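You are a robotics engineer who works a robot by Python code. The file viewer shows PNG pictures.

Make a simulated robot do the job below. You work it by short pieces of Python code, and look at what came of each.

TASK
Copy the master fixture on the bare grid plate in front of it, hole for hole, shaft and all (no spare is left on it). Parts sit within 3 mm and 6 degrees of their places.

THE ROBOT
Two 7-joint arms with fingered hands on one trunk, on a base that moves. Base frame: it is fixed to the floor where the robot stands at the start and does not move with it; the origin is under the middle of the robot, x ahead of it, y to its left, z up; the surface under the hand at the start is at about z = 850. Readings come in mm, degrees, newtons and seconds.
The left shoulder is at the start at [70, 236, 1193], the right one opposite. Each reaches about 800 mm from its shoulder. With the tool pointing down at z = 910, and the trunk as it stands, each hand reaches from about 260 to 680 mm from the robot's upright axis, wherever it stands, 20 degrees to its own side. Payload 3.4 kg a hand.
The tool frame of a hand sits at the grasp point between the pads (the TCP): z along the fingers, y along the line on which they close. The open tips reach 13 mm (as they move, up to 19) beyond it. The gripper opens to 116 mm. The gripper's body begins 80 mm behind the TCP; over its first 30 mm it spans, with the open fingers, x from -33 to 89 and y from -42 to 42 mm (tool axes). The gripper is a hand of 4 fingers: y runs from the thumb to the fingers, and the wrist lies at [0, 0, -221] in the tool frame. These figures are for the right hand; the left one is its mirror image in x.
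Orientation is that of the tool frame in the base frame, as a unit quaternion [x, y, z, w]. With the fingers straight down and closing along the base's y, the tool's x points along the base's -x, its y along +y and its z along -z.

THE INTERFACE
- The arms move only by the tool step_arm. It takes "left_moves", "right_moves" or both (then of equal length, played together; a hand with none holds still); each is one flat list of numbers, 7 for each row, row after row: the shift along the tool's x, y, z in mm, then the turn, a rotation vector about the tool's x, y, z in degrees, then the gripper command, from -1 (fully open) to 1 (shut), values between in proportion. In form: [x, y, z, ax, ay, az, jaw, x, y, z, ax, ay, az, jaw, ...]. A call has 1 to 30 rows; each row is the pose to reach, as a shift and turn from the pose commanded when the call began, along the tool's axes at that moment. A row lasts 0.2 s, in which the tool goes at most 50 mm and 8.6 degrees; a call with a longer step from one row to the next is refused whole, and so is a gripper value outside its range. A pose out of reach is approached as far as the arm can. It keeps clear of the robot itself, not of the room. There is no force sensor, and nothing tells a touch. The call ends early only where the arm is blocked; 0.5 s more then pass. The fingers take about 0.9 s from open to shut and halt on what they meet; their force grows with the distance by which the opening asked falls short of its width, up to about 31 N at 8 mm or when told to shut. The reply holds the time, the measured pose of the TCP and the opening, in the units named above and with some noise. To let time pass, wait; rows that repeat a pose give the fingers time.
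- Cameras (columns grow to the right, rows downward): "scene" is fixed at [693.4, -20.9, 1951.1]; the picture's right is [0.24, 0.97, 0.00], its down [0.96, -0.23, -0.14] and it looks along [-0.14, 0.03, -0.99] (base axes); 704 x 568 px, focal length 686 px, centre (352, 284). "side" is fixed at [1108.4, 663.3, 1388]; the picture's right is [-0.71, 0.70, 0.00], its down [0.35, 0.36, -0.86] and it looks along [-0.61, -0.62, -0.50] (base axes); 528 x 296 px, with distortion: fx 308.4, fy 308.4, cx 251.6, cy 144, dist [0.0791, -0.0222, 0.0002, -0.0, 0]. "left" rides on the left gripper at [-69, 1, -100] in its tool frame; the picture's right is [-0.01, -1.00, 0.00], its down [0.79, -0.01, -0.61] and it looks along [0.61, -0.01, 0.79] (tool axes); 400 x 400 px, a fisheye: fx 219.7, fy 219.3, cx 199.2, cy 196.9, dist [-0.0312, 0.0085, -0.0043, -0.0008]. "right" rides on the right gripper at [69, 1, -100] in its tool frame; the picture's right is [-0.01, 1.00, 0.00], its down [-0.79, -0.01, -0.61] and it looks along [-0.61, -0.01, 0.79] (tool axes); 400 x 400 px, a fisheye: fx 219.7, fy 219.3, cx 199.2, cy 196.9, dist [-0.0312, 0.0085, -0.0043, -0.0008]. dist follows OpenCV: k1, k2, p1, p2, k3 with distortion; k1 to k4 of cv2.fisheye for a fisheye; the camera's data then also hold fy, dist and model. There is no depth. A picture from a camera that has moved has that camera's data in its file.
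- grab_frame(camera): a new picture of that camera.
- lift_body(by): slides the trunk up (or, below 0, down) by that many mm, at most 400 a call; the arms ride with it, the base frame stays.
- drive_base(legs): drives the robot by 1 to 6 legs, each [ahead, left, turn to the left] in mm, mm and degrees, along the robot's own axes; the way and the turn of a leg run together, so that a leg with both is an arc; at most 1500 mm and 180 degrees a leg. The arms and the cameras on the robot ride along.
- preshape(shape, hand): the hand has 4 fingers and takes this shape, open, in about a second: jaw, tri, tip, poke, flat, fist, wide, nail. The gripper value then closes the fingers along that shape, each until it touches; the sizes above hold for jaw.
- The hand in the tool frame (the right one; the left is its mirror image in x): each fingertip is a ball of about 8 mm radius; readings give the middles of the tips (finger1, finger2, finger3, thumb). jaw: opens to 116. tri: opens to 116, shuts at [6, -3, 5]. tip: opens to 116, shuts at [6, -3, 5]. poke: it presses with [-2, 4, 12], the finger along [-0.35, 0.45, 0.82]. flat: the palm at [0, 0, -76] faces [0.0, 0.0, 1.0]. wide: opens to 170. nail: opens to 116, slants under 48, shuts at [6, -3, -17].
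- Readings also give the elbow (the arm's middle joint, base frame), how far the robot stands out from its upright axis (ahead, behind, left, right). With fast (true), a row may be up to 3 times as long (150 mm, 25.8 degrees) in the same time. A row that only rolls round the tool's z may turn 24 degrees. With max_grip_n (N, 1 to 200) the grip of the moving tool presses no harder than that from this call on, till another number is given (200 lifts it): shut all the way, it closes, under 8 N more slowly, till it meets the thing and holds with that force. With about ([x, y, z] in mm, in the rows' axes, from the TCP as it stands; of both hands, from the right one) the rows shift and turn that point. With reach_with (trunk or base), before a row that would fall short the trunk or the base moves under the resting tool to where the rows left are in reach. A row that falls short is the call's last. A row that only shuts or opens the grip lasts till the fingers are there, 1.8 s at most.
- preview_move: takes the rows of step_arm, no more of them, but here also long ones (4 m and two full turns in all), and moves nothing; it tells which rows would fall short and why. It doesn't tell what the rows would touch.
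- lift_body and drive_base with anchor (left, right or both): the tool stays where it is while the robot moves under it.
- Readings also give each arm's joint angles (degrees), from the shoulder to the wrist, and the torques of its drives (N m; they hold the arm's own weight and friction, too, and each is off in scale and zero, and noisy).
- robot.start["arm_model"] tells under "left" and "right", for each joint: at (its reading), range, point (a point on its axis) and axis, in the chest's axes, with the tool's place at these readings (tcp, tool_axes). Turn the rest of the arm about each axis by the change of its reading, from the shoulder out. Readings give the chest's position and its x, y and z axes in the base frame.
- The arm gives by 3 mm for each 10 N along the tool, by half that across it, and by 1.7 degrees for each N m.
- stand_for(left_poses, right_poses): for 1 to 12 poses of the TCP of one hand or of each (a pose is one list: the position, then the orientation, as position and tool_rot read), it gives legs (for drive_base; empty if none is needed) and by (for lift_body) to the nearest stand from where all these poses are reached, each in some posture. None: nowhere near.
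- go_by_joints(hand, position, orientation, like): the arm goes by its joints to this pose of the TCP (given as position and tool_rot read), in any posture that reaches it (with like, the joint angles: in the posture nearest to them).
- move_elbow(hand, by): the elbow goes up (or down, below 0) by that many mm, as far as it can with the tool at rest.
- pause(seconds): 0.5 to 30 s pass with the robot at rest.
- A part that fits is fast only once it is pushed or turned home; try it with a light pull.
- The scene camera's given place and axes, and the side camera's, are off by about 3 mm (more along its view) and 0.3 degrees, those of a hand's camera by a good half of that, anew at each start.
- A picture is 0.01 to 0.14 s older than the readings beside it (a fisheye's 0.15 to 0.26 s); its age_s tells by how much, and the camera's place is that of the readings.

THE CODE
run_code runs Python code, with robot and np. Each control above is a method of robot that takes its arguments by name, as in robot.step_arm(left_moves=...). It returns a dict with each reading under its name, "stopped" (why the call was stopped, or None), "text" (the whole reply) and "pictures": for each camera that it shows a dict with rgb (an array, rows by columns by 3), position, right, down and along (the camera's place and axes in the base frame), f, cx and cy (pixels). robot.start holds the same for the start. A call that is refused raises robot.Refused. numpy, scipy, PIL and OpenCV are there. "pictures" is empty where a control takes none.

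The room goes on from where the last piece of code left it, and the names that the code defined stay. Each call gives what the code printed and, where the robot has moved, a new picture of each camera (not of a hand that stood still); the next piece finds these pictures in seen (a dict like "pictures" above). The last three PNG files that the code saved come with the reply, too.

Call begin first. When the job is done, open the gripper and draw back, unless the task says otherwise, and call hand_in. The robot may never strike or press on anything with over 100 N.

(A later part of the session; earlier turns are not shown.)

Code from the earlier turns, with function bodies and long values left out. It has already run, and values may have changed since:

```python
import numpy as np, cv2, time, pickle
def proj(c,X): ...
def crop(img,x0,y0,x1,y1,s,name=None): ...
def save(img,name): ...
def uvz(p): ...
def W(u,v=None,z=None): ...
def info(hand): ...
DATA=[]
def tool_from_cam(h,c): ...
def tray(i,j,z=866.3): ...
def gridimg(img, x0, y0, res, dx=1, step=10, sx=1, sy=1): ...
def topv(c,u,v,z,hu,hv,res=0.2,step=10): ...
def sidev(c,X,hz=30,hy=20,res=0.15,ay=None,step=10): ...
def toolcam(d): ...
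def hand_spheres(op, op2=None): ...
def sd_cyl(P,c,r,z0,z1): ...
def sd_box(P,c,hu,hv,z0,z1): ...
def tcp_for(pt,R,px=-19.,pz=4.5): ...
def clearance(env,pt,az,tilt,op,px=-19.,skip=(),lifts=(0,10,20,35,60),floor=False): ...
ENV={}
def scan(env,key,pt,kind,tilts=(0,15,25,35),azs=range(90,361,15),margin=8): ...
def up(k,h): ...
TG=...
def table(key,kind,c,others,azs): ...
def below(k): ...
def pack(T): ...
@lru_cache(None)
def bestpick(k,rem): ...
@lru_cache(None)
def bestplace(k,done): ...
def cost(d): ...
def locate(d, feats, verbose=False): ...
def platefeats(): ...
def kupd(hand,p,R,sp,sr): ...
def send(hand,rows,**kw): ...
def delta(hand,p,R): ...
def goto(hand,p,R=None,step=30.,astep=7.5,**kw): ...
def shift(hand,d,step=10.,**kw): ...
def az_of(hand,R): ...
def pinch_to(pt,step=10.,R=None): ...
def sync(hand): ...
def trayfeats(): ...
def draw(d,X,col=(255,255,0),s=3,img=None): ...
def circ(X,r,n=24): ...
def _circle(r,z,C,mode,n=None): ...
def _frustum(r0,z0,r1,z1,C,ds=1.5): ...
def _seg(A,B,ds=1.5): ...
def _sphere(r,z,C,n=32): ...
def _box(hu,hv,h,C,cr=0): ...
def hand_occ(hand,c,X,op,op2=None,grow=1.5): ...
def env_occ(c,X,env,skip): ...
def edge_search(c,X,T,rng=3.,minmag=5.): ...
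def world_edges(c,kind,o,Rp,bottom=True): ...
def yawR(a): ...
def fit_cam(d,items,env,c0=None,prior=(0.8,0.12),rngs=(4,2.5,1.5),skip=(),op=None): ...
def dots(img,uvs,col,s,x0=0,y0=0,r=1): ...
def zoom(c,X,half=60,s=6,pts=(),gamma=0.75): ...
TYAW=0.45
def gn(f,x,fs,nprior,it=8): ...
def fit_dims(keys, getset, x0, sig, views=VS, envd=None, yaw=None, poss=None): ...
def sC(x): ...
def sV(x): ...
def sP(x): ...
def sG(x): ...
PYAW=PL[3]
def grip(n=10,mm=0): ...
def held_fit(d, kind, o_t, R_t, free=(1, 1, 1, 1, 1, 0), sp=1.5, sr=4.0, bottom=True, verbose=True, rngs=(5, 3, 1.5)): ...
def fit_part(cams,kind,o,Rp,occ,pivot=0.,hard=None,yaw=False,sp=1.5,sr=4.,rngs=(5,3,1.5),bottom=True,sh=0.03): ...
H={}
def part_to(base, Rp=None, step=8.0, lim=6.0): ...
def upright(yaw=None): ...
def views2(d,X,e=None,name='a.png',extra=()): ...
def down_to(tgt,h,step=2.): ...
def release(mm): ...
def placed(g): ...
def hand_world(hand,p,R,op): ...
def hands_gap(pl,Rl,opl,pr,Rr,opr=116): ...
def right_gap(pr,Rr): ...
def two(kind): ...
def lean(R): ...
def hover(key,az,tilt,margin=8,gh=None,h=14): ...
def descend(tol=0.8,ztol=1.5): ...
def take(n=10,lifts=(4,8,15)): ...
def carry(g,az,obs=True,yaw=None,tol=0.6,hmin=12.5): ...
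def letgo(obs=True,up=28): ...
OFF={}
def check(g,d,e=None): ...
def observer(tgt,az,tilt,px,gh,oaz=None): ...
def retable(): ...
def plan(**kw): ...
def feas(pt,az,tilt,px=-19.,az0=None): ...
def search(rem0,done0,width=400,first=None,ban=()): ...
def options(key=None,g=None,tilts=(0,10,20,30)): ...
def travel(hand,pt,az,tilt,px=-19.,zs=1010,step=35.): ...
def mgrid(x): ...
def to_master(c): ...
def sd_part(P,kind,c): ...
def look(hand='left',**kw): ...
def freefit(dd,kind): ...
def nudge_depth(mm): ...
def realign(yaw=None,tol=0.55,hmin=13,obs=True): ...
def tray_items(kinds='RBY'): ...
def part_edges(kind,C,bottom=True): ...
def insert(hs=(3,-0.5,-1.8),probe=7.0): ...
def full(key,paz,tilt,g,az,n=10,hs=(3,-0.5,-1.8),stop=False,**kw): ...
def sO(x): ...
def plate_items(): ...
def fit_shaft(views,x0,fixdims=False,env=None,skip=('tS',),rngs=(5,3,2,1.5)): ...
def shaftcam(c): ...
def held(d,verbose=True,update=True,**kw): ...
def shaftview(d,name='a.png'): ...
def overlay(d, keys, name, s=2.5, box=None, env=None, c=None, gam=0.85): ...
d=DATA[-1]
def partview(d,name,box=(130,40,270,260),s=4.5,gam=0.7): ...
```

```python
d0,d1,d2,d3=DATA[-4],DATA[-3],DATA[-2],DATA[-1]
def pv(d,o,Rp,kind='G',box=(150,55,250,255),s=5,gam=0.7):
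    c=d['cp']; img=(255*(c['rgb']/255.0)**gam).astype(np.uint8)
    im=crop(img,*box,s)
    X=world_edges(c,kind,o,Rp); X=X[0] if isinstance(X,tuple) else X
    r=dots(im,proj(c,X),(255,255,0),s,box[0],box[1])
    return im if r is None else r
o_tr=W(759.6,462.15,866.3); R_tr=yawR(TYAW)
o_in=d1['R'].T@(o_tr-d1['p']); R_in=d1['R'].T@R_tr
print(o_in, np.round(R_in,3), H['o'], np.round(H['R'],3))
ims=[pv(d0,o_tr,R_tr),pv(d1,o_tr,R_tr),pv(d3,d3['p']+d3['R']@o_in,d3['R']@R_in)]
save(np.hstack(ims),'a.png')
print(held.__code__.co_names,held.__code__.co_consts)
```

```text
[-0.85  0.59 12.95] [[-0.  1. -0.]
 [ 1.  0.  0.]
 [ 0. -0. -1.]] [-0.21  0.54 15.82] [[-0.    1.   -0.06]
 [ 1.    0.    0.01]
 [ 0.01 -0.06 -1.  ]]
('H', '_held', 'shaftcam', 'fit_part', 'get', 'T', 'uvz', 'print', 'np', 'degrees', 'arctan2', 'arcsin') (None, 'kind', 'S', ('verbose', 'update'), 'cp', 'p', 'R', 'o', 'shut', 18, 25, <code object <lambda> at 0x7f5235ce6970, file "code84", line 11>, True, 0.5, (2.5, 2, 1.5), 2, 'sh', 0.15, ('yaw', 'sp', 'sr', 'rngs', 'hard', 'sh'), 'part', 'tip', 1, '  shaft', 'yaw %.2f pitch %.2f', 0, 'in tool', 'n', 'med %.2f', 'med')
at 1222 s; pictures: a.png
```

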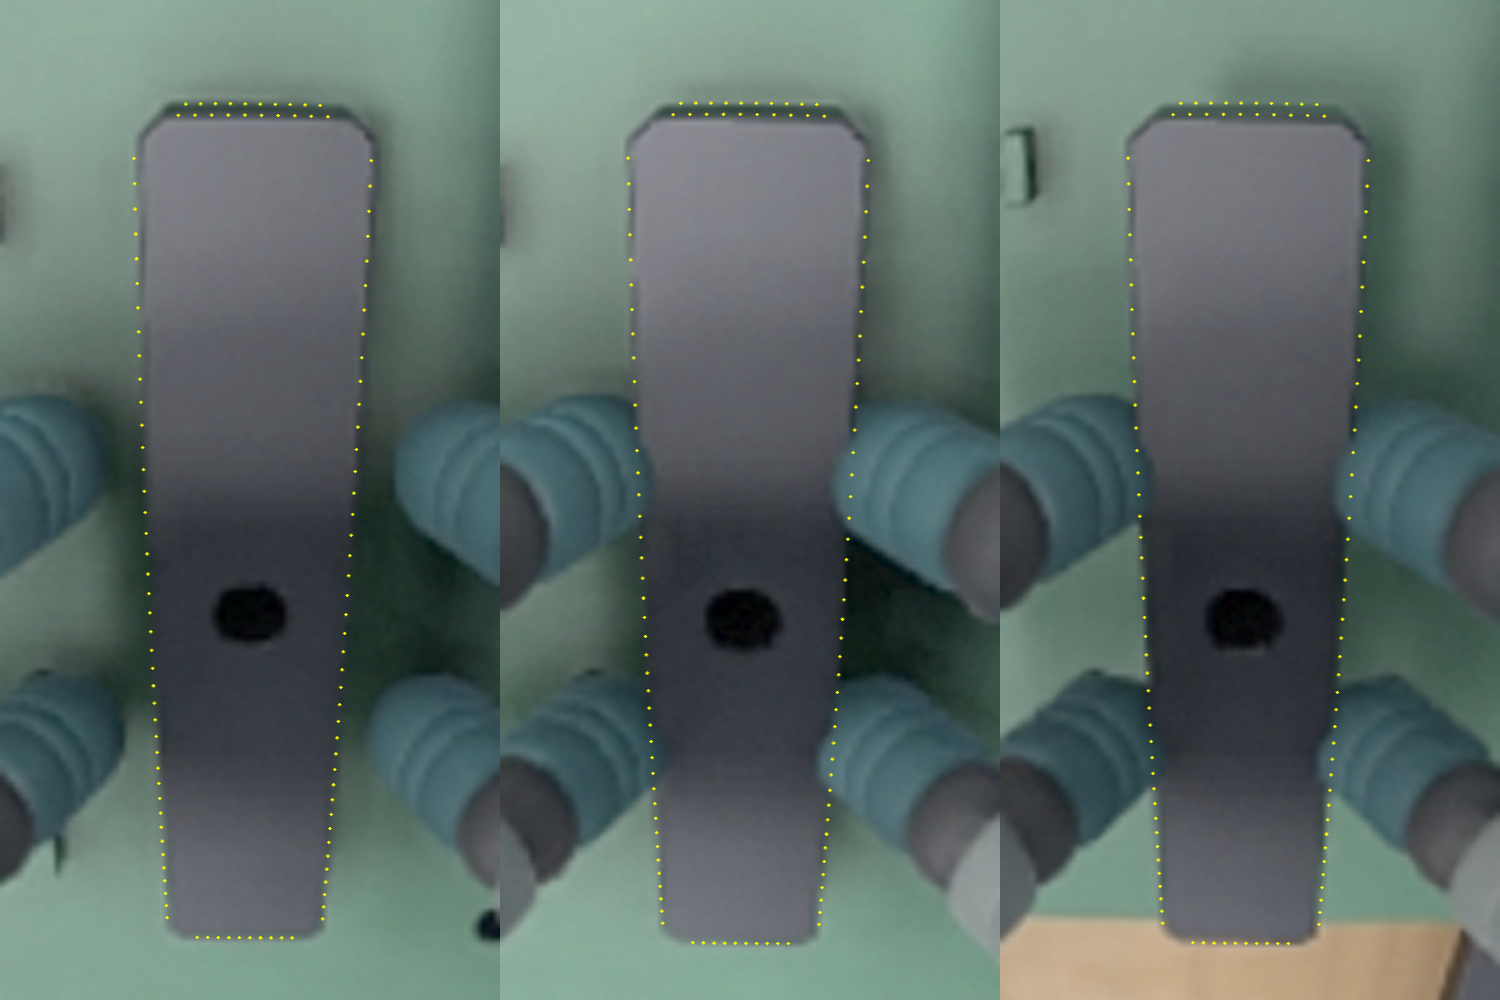

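```python
import cv2
from scipy import ndimage as ndi
print(d3['tip'], uvz(d3['part'][0]), d3['cp'].keys())
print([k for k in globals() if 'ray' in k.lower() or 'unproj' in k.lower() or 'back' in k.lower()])
def samp(gray,uv): return ndi.map_coordinates(gray,[uv[:,1],uv[:,0]],order=3,mode='nearest')
def rect_top(d,o,Rp,ztop=12.1,res=0.1,U=16,V=62):
    # orthographic picture of the bridge's top plane, in the bridge's own axes
    c=d['cp']; us=np.arange(-U,U+1e-6,res); vs=np.arange(-V,V+1e-6,res)
    uu,vv=np.meshgrid(us,vs,indexing='ij')
    P=np.stack([uu.ravel(),vv.ravel(),np.full(uu.size,ztop)],1)@Rp.T+o
    q=proj(c,P)
    im=np.stack([samp(c['rgb'][...,k].astype(float),q) for k in range(3)],1).reshape(uu.shape+(3,))
    return im,us,vs
ims=[]
for d,o,Rp in [(d0,o_tr,R_tr),(d1,o_tr,R_tr),(d3,d3['p']+d3['R']@o_in,d3['R']@R_in)]:
    im,us,vs=rect_top(d,o,Rp)
    g=im.mean(2)
    sub=g[np.abs(us)<7][:,np.abs(vs)<7]; thr=(np.percentile(sub,10)+np.percentile(sub,70))/2
    m=sub<thr; iu,iv=np.nonzero(m)
    print('hole',us[np.abs(us)<7][iu].mean().round(2),vs[np.abs(vs)<7][iv].mean().round(2),'r',np.sqrt(m.sum()*0.01/np.pi).round(2))
    v=(255*(np.clip(im,0,255)/255)**0.7).astype(np.uint8).copy()
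    for uu in (-11,0,11): v[np.argmin(abs(us-uu)),::6]=(255,255,0)
    for vv in (-55,0,55): v[::6,np.argmin(abs(vs-vv))]=(255,255,0)
    ims.append(v)
save(np.vstack(ims),'a.png')
```

```text
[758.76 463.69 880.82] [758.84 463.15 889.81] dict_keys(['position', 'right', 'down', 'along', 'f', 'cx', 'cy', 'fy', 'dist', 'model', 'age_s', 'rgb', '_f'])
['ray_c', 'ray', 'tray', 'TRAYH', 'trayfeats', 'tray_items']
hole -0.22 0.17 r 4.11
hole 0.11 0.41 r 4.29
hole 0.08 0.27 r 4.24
at 1222 s; pictures: a.png
```

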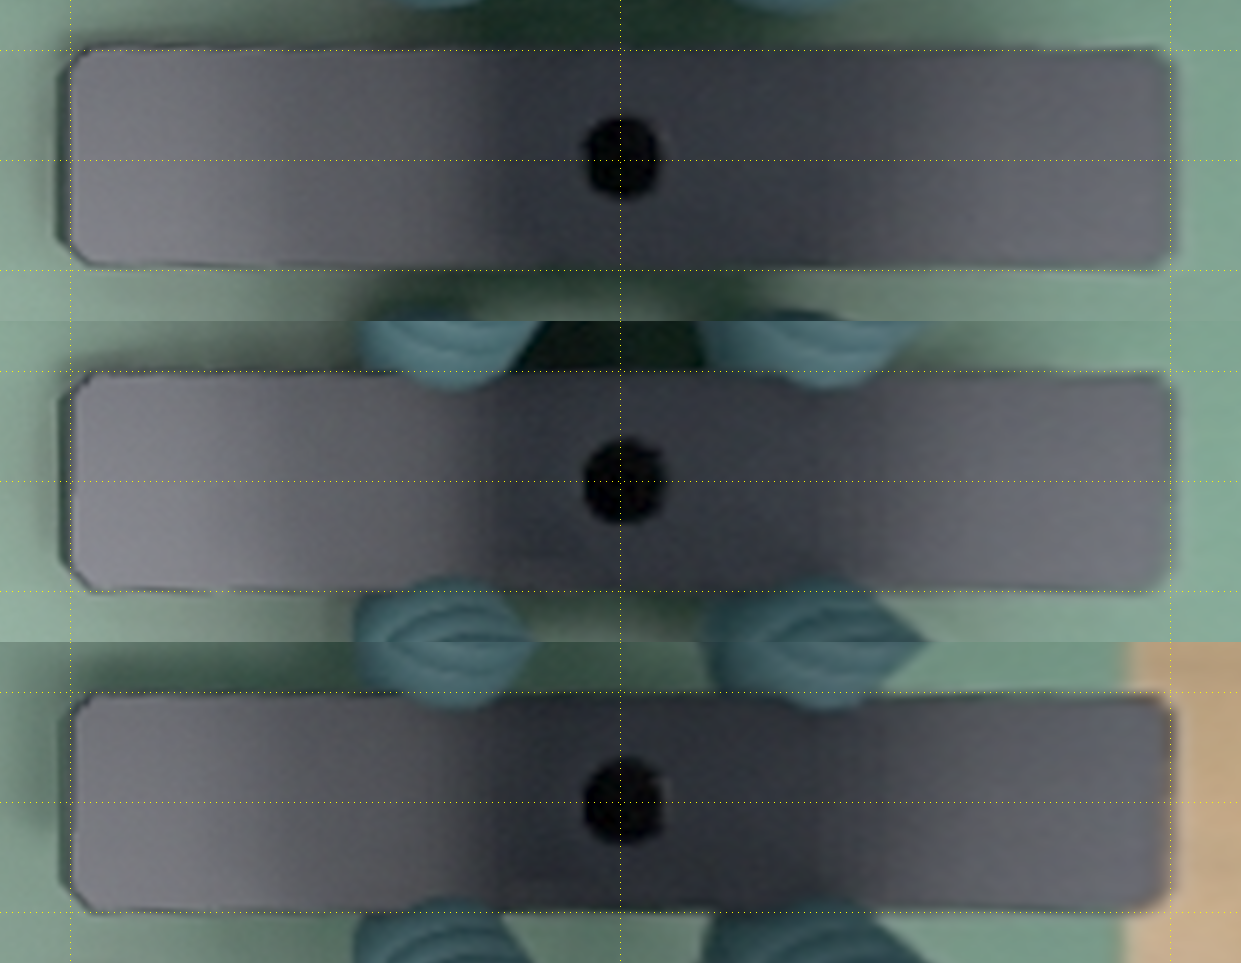

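```python
o_in=o_in+R_in@np.array([0.08,0.35,0])
H['o']=o_in.copy(); H['R']=R_in.copy()
held_old=held
def holeoff(d,o,Rp):
    im,us,vs=rect_top(d,o,Rp,U=7,V=7); g=im.mean(2)
    thr=(np.percentile(g,10)+np.percentile(g,70))/2
    iu,iv=np.nonzero(g<thr)
    return np.array([us[iu].mean(),vs[iv].mean(),np.sqrt(len(iu)*0.01/np.pi)])
def held(d,verbose=True,update=True):
    if H.get('kind')!='G': return held_old(d,verbose=verbose,update=update)
    o=d['p']+d['R']@H['o']; Rp=d['R']@H['R']
    X=world_edges(d['cp'],'G',o,Rp); X=X[0] if isinstance(X,tuple) else X
    d['part']=(o,Rp,dict(X=X,n=99,med=0.0)); d['tip']=uvz(o-9*Rp[:,2])
    ho=holeoff(d,o,Rp)
    pa,pb=uvz(o+Rp@[0,45,-9]),uvz(o+Rp@[0,-45,-9])
    if verbose: print('  bridge',uvz(o).round(2),'lean',np.round(lean(Rp),2),'pegs',pa.round(2),pb.round(2),'hole off',ho.round(2))
    return d['part']
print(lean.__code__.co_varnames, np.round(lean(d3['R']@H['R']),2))
held(d3)
print(TG['B4r'][1],TG['D4y'][1])
travel('left',TG['bridge'][1]+[0,0,9+45],270+PYAW,0,px=0.0)
d=look('left'); held(d); print(info('left'))
```

```text
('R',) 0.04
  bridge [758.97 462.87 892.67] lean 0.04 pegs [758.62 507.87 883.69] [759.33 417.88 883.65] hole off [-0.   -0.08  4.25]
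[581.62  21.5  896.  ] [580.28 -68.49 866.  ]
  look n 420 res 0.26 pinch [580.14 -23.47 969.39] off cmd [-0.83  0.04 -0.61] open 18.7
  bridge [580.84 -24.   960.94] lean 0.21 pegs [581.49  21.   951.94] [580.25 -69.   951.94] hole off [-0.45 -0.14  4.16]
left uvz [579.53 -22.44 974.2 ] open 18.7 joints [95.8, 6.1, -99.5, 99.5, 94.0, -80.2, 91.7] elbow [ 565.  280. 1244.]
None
at 1231 s; pictures: scene, left, side
```

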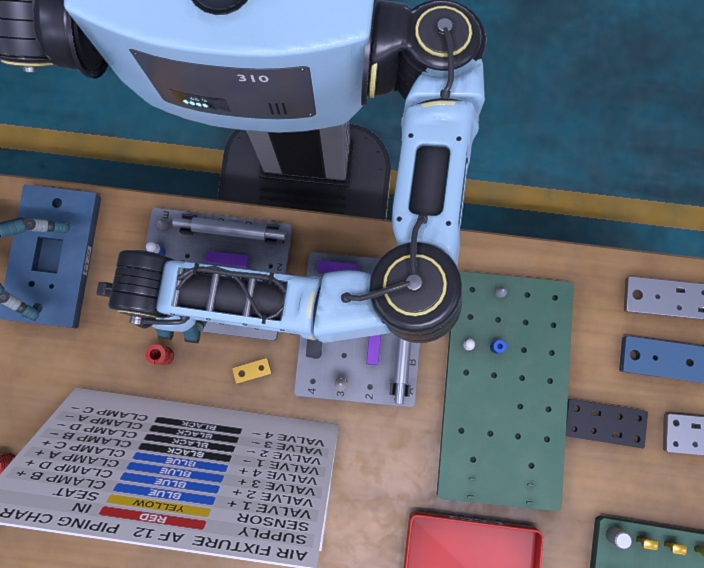

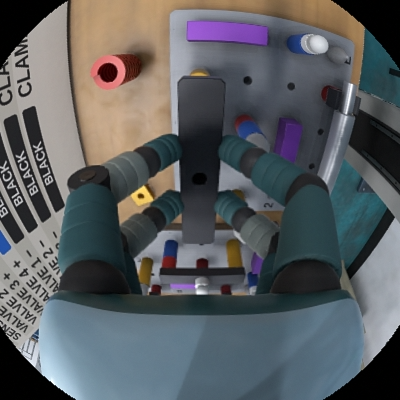

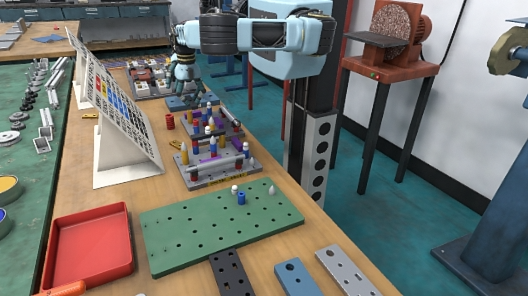

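```python
def rect_plane(c,ctr,half=13,res=0.1):
    a=np.arange(-half,half+1e-6,res); uu,vv=np.meshgrid(a,a,indexing='ij')
    P=np.stack([uu.ravel()+ctr[0],vv.ravel()+ctr[1],np.full(uu.size,ctr[2])],1)
    P=np.array([W(*p) for p in P[[0]]])[0]+ (P-P[0])@np.array([W(1,0,0)-W(0,0,0),W(0,1,0)-W(0,0,0),W(0,0,1)-W(0,0,0)])
    q=proj(c,P)
    return np.stack([samp(c['rgb'][...,k].astype(float),q) for k in range(3)],1).reshape(uu.shape+(3,)),a
def posthole(c,ctr):
    im,a=rect_plane(c,ctr); g=im.max(2)
    uu,vv=np.meshgrid(a,a,indexing='ij'); rr=np.hypot(uu,vv)
    thr=(np.median(g[rr<2.5])+np.median(g[(rr>6)&(rr<8)]))/2
    m=(g<thr)&(rr<6.5)
    v=(255*(np.clip(im,0,255)/255)**0.8).astype(np.uint8).copy()
    for r0 in (4.15,9.85):
        t=np.linspace(0,2*np.pi,40); v[np.round((r0*np.cos(t)+13)/0.1).astype(int),np.round((r0*np.sin(t)+13)/0.1).astype(int)]=(0,255,0)
    return np.array([uu[m].mean(),vv[m].mean(),np.sqrt(m.sum()*0.01/np.pi)]),v
def bridgeimg(d):
    im,us,vs=rect_top(d,d['part'][0],d['part'][1])
    v=(255*(np.clip(im,0,255)/255)**0.7).astype(np.uint8).copy()
    for uu in (-11,0,11): v[np.argmin(abs(us-uu)),::6]=(255,255,0)
    for vv in (-55,0,55): v[::6,np.argmin(abs(vs-vv))]=(255,255,0)
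    return v
b1=bridgeimg(d)
pB=np.r_[TG['B4r'][1][:2],916.]; pD=np.r_[TG['D4y'][1][:2],916.]
shift('left',(30,0,0),step=10)
rows=[]
for k in range(2):
    d=look('left'); held(d)
    rB,vB=posthole(d['cp'],pB); rD,vD=posthole(d['cp'],pD)
    print('B4',rB.round(2),'D4',rD.round(2)); rows+= [vD,vB]
    if k==0: shift('left',(0,45,0),step=10)
save(np.hstack(rows),'a.png'); save(np.vstack([b1,bridgeimg(d)]),'b.png')
```

```text
look n 623 res 0.27 pinch [609.24 -22.88 969.23] off cmd [-1.12  0.59 -0.32] open 18.2
  bridge [609.92 -23.39 960.78] lean 0.17 pegs [610.67  21.62 951.86] [609.22 -68.37 951.7 ] hole off [-0.36 -0.29  4.21]
B4 [0.82 1.02 4.49] D4 [0.35 0.16 4.1 ]
  look n 546 res 0.24 pinch [610.02  22.22 969.77] off cmd [0.18 0.41 0.37] open 18.2
  bridge [610.72  21.7  961.32] lean 0.26 pegs [611.51  66.71 952.39] [610.02 -23.28 952.24] hole off [-0.37 -0.02  4.16]
B4 [0.29 0.15 4.98] D4 [0.14 0.17 4.49]
at 1236 s; pictures: scene, left, side, a.png, b.png
```

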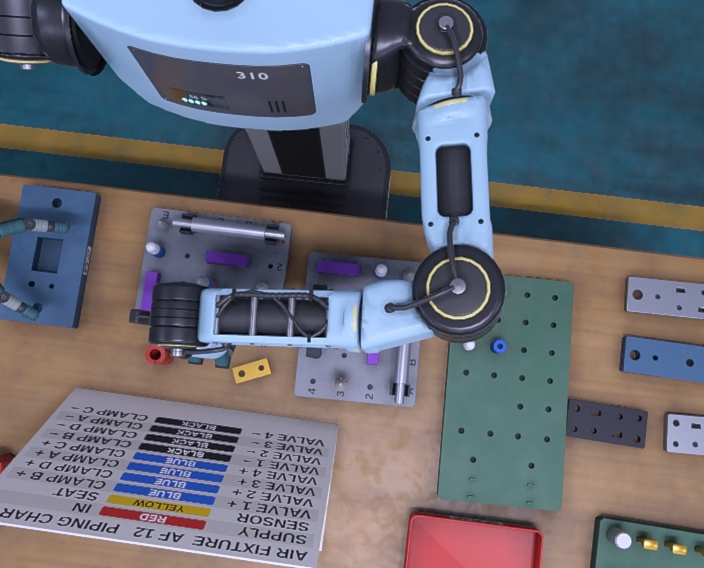

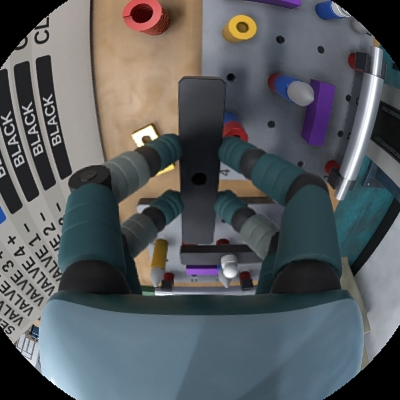

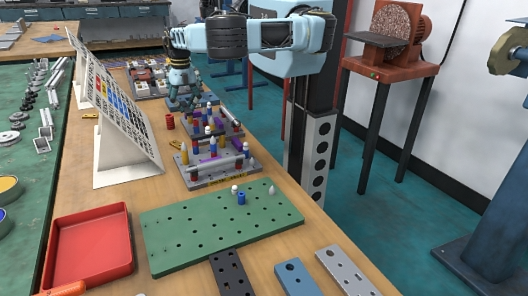

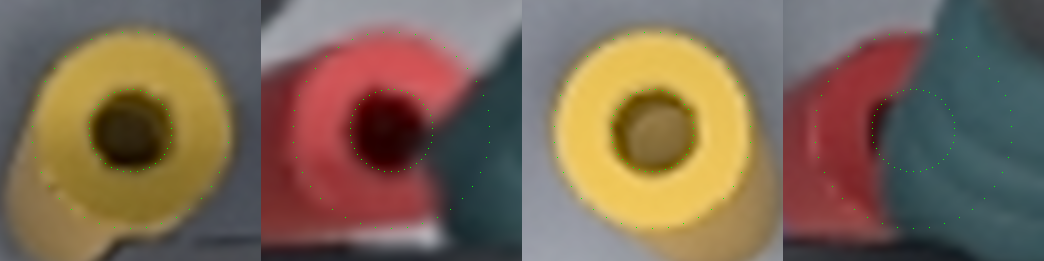

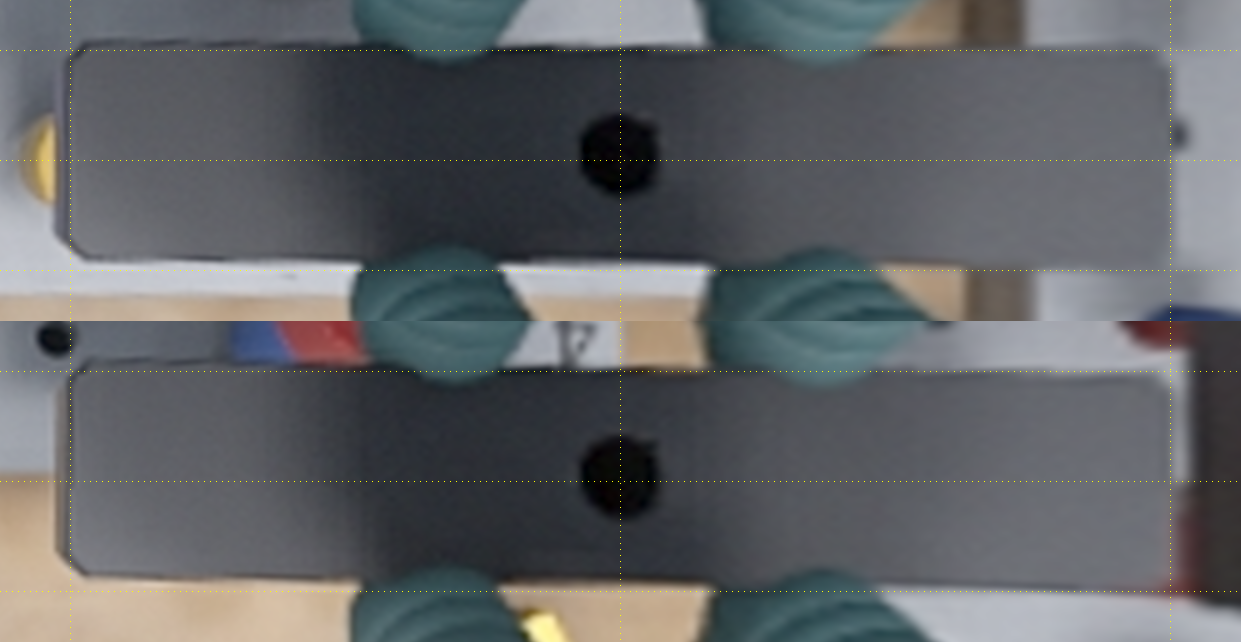

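```python
from scipy.spatial.transform import Rotation as Rot
def bridge_fit(d,o,Rp):
    im,us,vs=rect_top(d,o,Rp,U=15,V=60)
    ims=ndi.gaussian_filter(im,(2.5,12,0))
    gu=np.linalg.norm(np.gradient(ims,axis=0),axis=2)
    S=[]
    for v in list(range(-49,-29,3))+list(range(-8,9,4))+list(range(32,51,3)):
        j=np.argmin(abs(vs-v)); e=[]
        for sg in (-1,1):
            m=(sg*us>9.2)&(sg*us<13); g=gu[m,j]; k=np.argmax(g)
            w=np.clip(g-0.55*g[k],0,None); e.append((us[m]*w).sum()/w.sum() if g[k]>0.35 else np.nan)
        S.append((v,e[0],e[1]))
    S=np.array(S); wd=S[:,2]-S[:,1]; ok=np.abs(wd-21.9)<0.9
    ho=holeoff(d,o,Rp)
    A=np.c_[np.ones(ok.sum()),S[ok,0]]; y=(S[ok,1]+S[ok,2])/2
    A=np.vstack([A,[[1,0]]*3]); y=np.r_[y,[ho[0]]*3]
    w=np.ones(len(y))
    for it in range(5):
        x=np.linalg.lstsq(A*w[:,None],y*w,rcond=None)[0]; r=y-A@x; w=1/np.sqrt(1+(r/0.15)**2)
    return x,ho,ok.sum(),np.median(abs(r)),S
def held(d,verbose=True,update=True):
    if H.get('kind')!='G': return held_old(d,verbose=verbose,update=update)
    o=d['p']+d['R']@H['o']; Rp=d['R']@H['R']
    for it in range(2):
        x,ho,n,med,S=bridge_fit(d,o,Rp)
        o=o+Rp@[x[0],0.5*ho[1] if it==0 else 0,0]; Rp=Rp@Rot.from_rotvec([0,0,-x[1]]).as_matrix()
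    if update:
        H['o']=d['R'].T@(o-d['p']); H['R']=d['R'].T@Rp
    X=world_edges(d['cp'],'G',o,Rp); X=X[0] if isinstance(X,tuple) else X
    d['part']=(o,Rp,dict(X=X,n=n,med=med)); d['tip']=uvz(o-9*Rp[:,2])
    pa,pb=uvz(o+Rp@[0,45,-9]),uvz(o+Rp@[0,-45,-9]); d['pegs']=(pa,pb)
    if verbose: print('  bridge',uvz(o).round(2),'yaw %.2f'%np.degrees(np.arctan2(-(pa-pb)[0],(pa-pb)[1])),'pegs',pa.round(2),pb.round(2),'hole',ho.round(2),'n',n,'med %.2f'%med,'in tool',H['o'].round(2))
    return d['part']
held(d); b1=bridgeimg(d)
shift('left',(3,42,0),step=10)
rows=[]
for k in range(2):
    d=look('left'); held(d)
    rB,vB=posthole(d['cp'],pB)
    print('B4',rB.round(2)); rows+= [vB]
    if k==0: shift('left',(0,25,0),step=10)
save(np.hstack(rows),'a.png'); save(np.vstack([b1,bridgeimg(d)]),'b.png')
```

```text
bridge [610.21  21.7  961.31] yaw -1.72 pegs [611.6   66.69 952.39] [608.9  -23.27 952.24] hole [ 0.14 -0.01  4.17] n 19 med 0.08 in tool [-0.51  0.16 12.95]
  look n 488 res 0.20 pinch [611.69  64.01 968.4 ] off cmd [-1.22  0.03 -1.15] open 18.2
  bridge [611.91  63.44 959.95] yaw -1.43 pegs [613.05 108.43 951.01] [610.81  18.46 950.88] hole [ 0.07 -0.05  4.24] n 11 med 0.07 in tool [-0.56  0.2  12.95]
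B4 [ 0.49 -0.11  4.3 ]
  look n 468 res 0.22 pinch [611.75  88.   969.22] off cmd [-0.68 -1.    0.12] open 18.3
  bridge [611.95  87.38 960.76] yaw -1.48 pegs [613.14 132.38 951.83] [610.82  42.41 951.7 ] hole [ 0.02 -0.05  4.23] n 15 med 0.02 in tool [-0.6   0.19 12.95]
B4 [-0.04  0.04  4.44]
at 1240 s; pictures: scene, left, side, a.png, b.png
```

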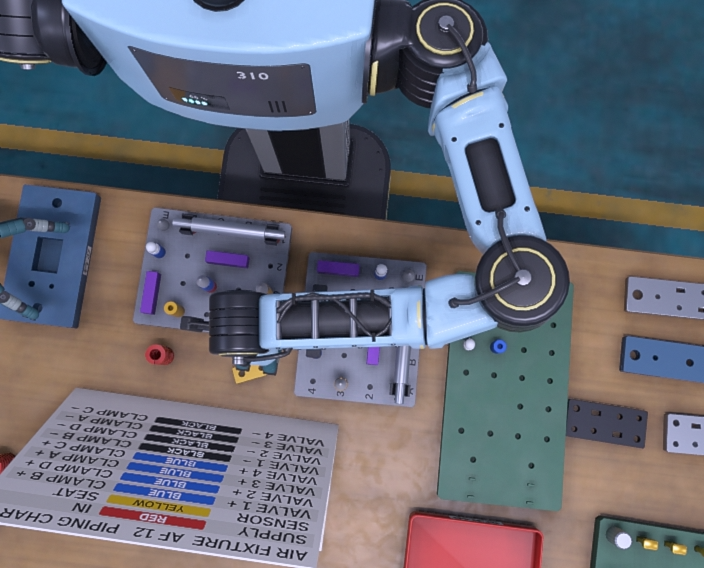

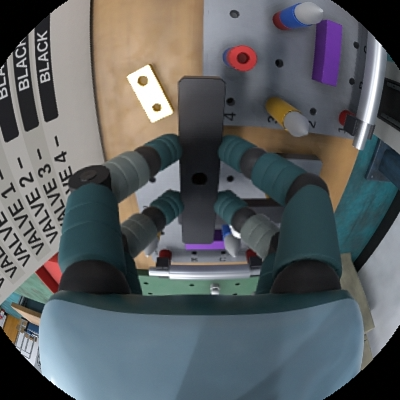

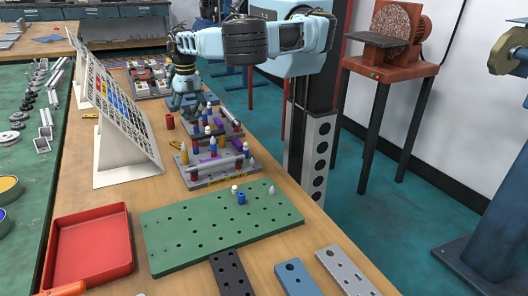

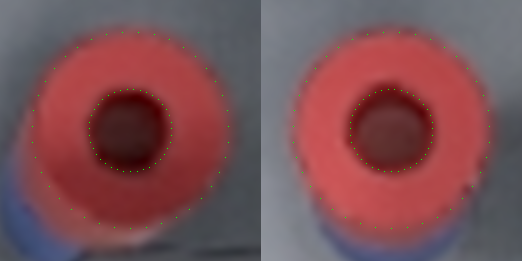

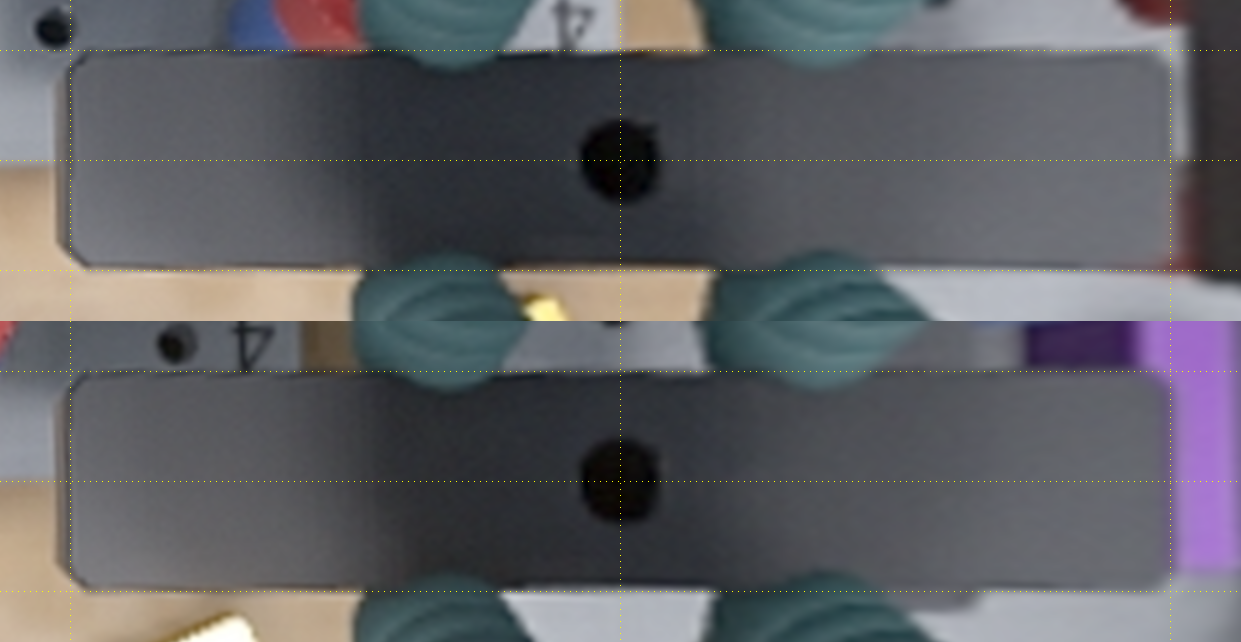

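```python
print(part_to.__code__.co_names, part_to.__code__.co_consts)
btg=TG['bridge'][1]+[0.12,0.06,0]
H['tgt']=btg; H['g']='bridge'
shift('left',(0,-111,0),step=20)
shift('left',(-30,0,0),step=10)
d=look('left'); held(d)
Rg=yawR(PYAW)
part_to(btg+[0,0,24],Rg); d=look('left'); held(d)
def pegerr(d):
    pa,pb=d['pegs']; return (pa-pB-[0.1,0,0])[:2],(pb-pD-[0.15,0.12,0])[:2]
print(np.round(pegerr(d),2))
for k in range(5):
    part_to(btg+[0,0,13],Rg,step=4); d=look('left'); held(d); ea,eb=pegerr(d); print(ea.round(2),eb.round(2))
    if max(np.linalg.norm(ea),np.linalg.norm(eb))<0.45: break
e=look('right')
def bview(d,e,name):
    o,Rp,_=d['part']
    t=np.linspace(0,2*np.pi,16)
    pegs=np.vstack([o+np.c_[3.6*np.cos(t),s*45+3.6*np.sin(t),np.full(16,-10)]@Rp.T for s in (1,-1)])
    X=world_edges(e['cp'],'G',o,Rp); X=X[0] if isinstance(X,tuple) else X
    c=e['cp']; q=proj(c,np.array([W(*pD)]))[0]; x0,y0=int(q[0])-30,int(q[1])-30
    img=(255*(c['rgb']/255.0)**0.75).astype(np.uint8); im=crop(img,x0,y0,x0+60,y0+60,12); im0=np.array(im).copy()
    for P,col in ((X,(255,255,0)),(pegs[16:],(255,0,255))):
        r=dots(im,proj(c,P),col,12,x0,y0); im=im if r is None else r
    save(np.hstack([np.ascontiguousarray(im0[::-1,::-1]),np.ascontiguousarray(np.array(im)[::-1,::-1])]),name)
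bview(d,e,'b.png'); save(bridgeimg(d),'a.png')
```

```text
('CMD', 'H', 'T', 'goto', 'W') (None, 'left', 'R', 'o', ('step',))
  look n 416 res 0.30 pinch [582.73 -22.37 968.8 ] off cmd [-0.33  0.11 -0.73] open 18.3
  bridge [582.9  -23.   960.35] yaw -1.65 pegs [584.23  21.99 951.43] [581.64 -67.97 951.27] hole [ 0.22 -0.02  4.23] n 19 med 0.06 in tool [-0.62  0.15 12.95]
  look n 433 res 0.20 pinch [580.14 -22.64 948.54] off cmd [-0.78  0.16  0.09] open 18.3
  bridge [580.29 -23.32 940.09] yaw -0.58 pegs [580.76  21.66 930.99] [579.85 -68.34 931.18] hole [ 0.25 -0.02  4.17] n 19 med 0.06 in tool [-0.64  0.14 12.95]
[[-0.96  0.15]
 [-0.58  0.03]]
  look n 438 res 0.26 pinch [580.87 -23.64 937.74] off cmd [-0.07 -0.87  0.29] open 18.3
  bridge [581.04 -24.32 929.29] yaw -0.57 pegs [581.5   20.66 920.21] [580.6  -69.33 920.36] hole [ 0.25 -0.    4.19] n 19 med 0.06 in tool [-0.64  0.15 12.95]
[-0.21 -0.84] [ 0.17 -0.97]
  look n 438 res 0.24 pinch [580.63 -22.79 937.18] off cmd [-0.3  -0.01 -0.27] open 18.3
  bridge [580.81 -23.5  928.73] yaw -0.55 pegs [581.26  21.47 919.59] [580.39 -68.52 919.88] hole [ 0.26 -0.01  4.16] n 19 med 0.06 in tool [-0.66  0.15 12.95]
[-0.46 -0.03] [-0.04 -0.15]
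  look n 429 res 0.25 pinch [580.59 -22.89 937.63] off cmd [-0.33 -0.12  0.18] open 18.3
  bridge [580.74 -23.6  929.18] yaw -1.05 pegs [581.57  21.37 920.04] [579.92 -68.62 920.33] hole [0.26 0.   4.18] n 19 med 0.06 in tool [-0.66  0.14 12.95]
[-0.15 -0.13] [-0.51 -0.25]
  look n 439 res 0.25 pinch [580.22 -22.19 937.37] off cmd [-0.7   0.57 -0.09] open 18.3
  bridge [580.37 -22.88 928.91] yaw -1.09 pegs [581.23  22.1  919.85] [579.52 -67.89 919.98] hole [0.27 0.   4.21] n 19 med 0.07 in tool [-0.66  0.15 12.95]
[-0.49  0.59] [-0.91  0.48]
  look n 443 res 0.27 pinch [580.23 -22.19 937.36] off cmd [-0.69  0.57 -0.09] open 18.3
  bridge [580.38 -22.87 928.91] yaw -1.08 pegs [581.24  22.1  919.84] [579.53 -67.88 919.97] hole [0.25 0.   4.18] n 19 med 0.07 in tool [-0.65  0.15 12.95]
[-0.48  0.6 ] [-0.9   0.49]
at 1255 s; pictures: scene, left, side, b.png, a.png
```

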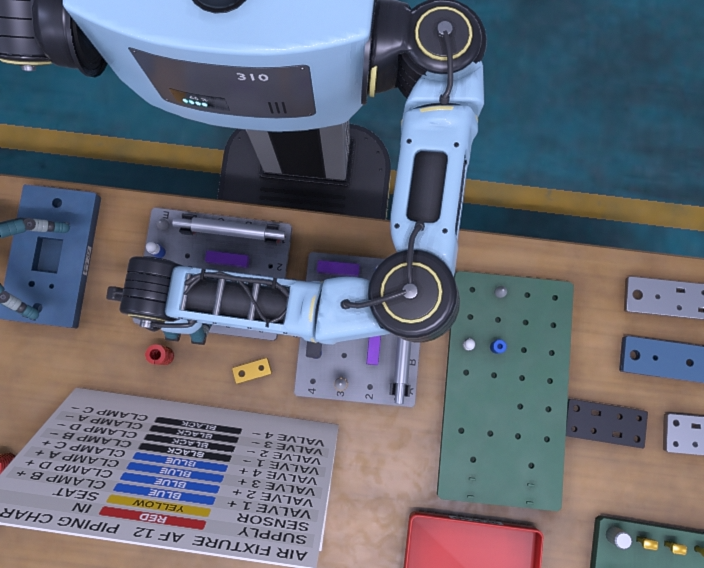

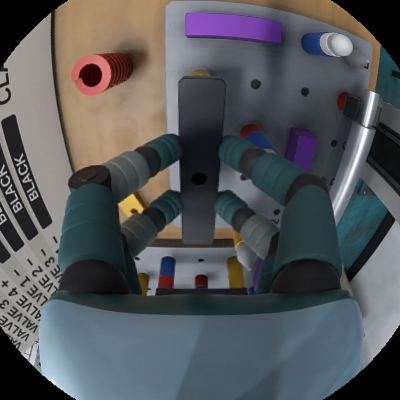

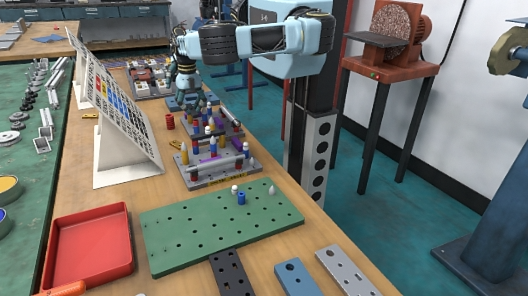

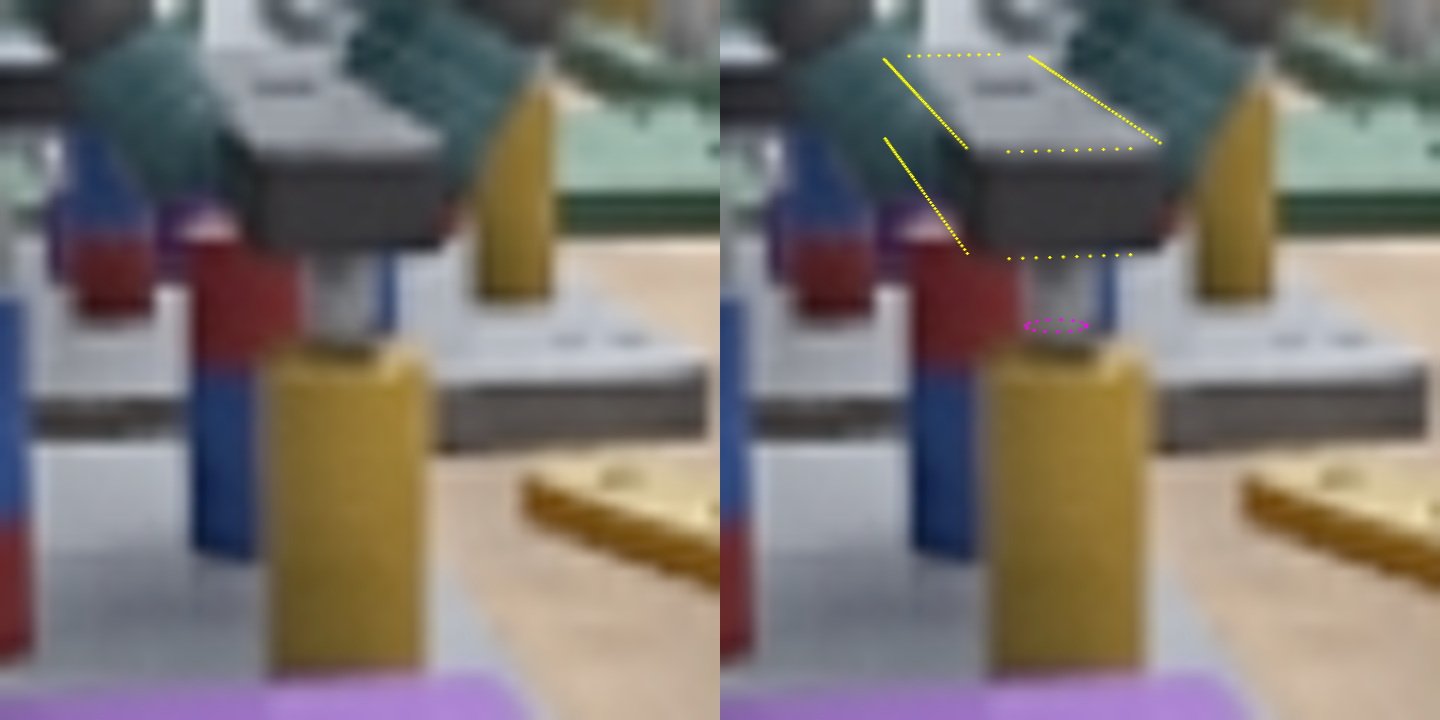

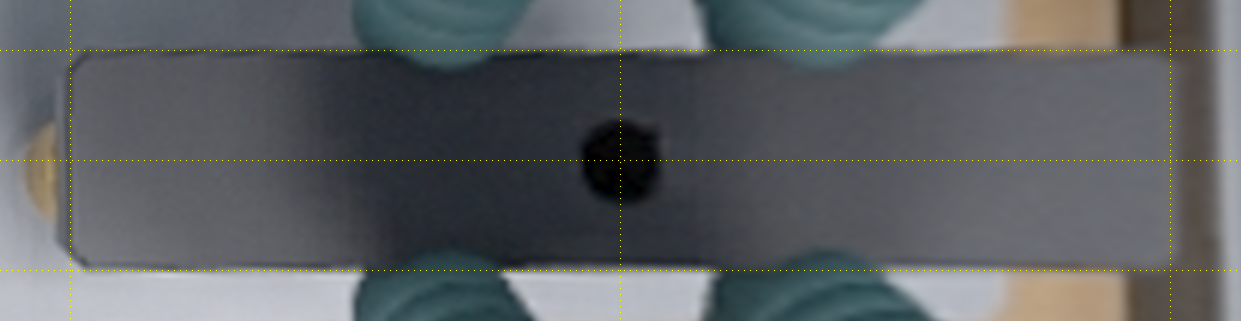

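```python
def pegerr(d):
    pa,pb=d['pegs']; b=np.array([0.12,0,0]); return (pa+b-pB-[0.1,0,0])[:2],(pb+b-pD-[0.15,0.12,0])[:2]
corr=np.zeros(3)
for k in range(8):
    ea,eb=pegerr(d); print(k,ea.round(2),eb.round(2))
    if max(np.linalg.norm(ea),np.linalg.norm(eb))<0.38: break
    corr[:2]-=0.7*(ea+eb)/2 if k>0 else 0.8*(ea+eb)/2
    corr=np.clip(corr,-1,1)
    part_to(btg+corr+[0,0,12.7],Rg,step=4); d=look('left'); held(d)
print(corr)
e=look('right'); bview(d,e,'b.png')
```

```text
0 [-0.36  0.6 ] [-0.78  0.49]
  look n 433 res 0.23 pinch [580.45 -23.29 936.95] off cmd [-0.93 -0.08 -0.2 ] open 18.3
  bridge [580.6  -23.99 928.5 ] yaw -1.09 pegs [581.45  20.99 919.41] [579.74 -69.   919.58] hole [ 0.23 -0.01  4.22] n 19 med 0.06 in tool [-0.66  0.15 12.95]
1 [-0.14 -0.52] [-0.57 -0.63]
  look n 439 res 0.26 pinch [580.93 -22.49 936.58] off cmd [-0.7   0.29 -0.58] open 18.3
  bridge [581.08 -23.15 928.12] yaw -0.65 pegs [581.58  21.86 919.18] [580.56 -68.14 919.07] hole [0.28 0.02 4.21] n 19 med 0.07 in tool [-0.65  0.15 12.95]
2 [-0.02  0.35] [0.25 0.23]
[ 0.71 -0.04  0.  ]
at 1258 s; pictures: scene, side, b.png
```

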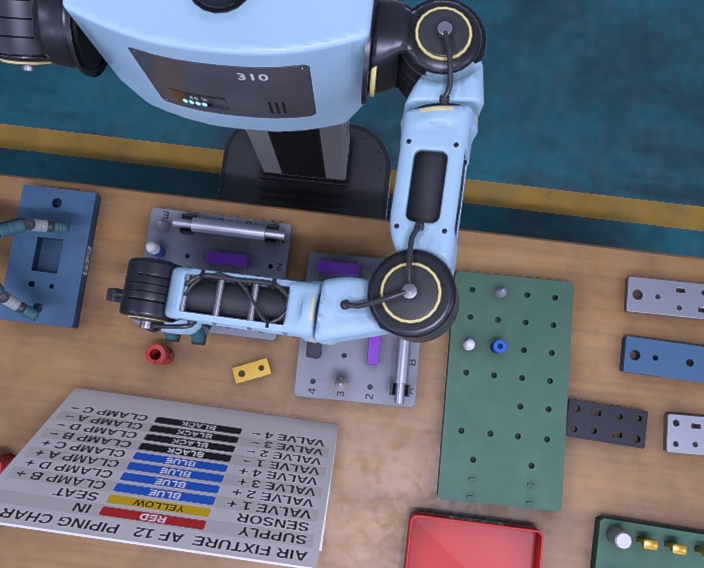

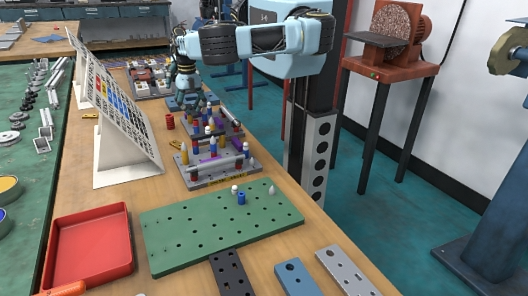

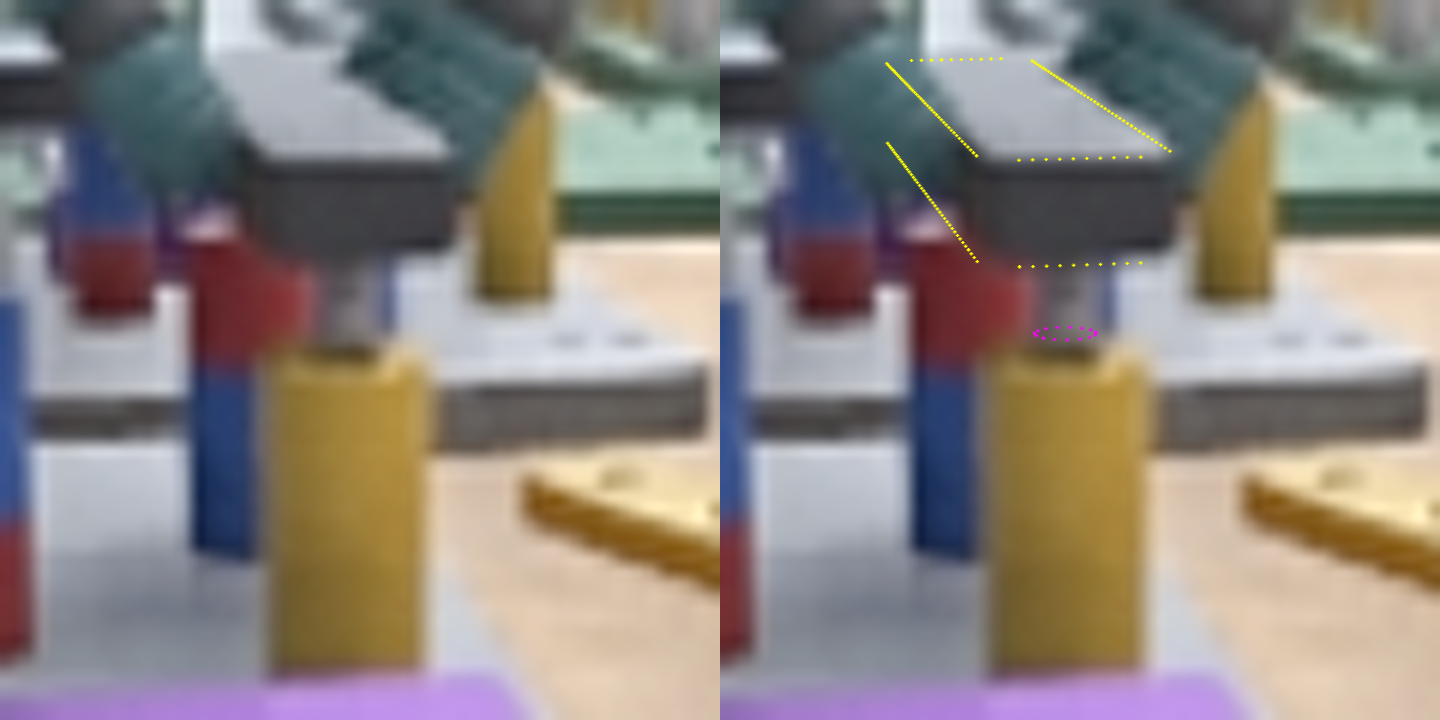

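```python
def hold_chk():
    d=look('left'); held(d,update=False); e=look('right'); bview(d,e,'b.png'); save(bridgeimg(d),'a.png'); return d
shift('left',(0,0,-5),step=1.7)
d=hold_chk()
```

```text
look n 427 res 0.25 pinch [582.23 -22.46 932.4 ] off cmd [0.74 0.26 0.38] open 18.4
  bridge [582.38 -23.14 923.95] yaw -0.54 pegs [582.8   21.85 914.9 ] [581.96 -68.15 915.01] hole [0.26 0.01 4.21] n 19 med 0.07 in tool [-0.65  0.15 12.95]
at 1261 s; pictures: scene, left, side, b.png, a.png
```

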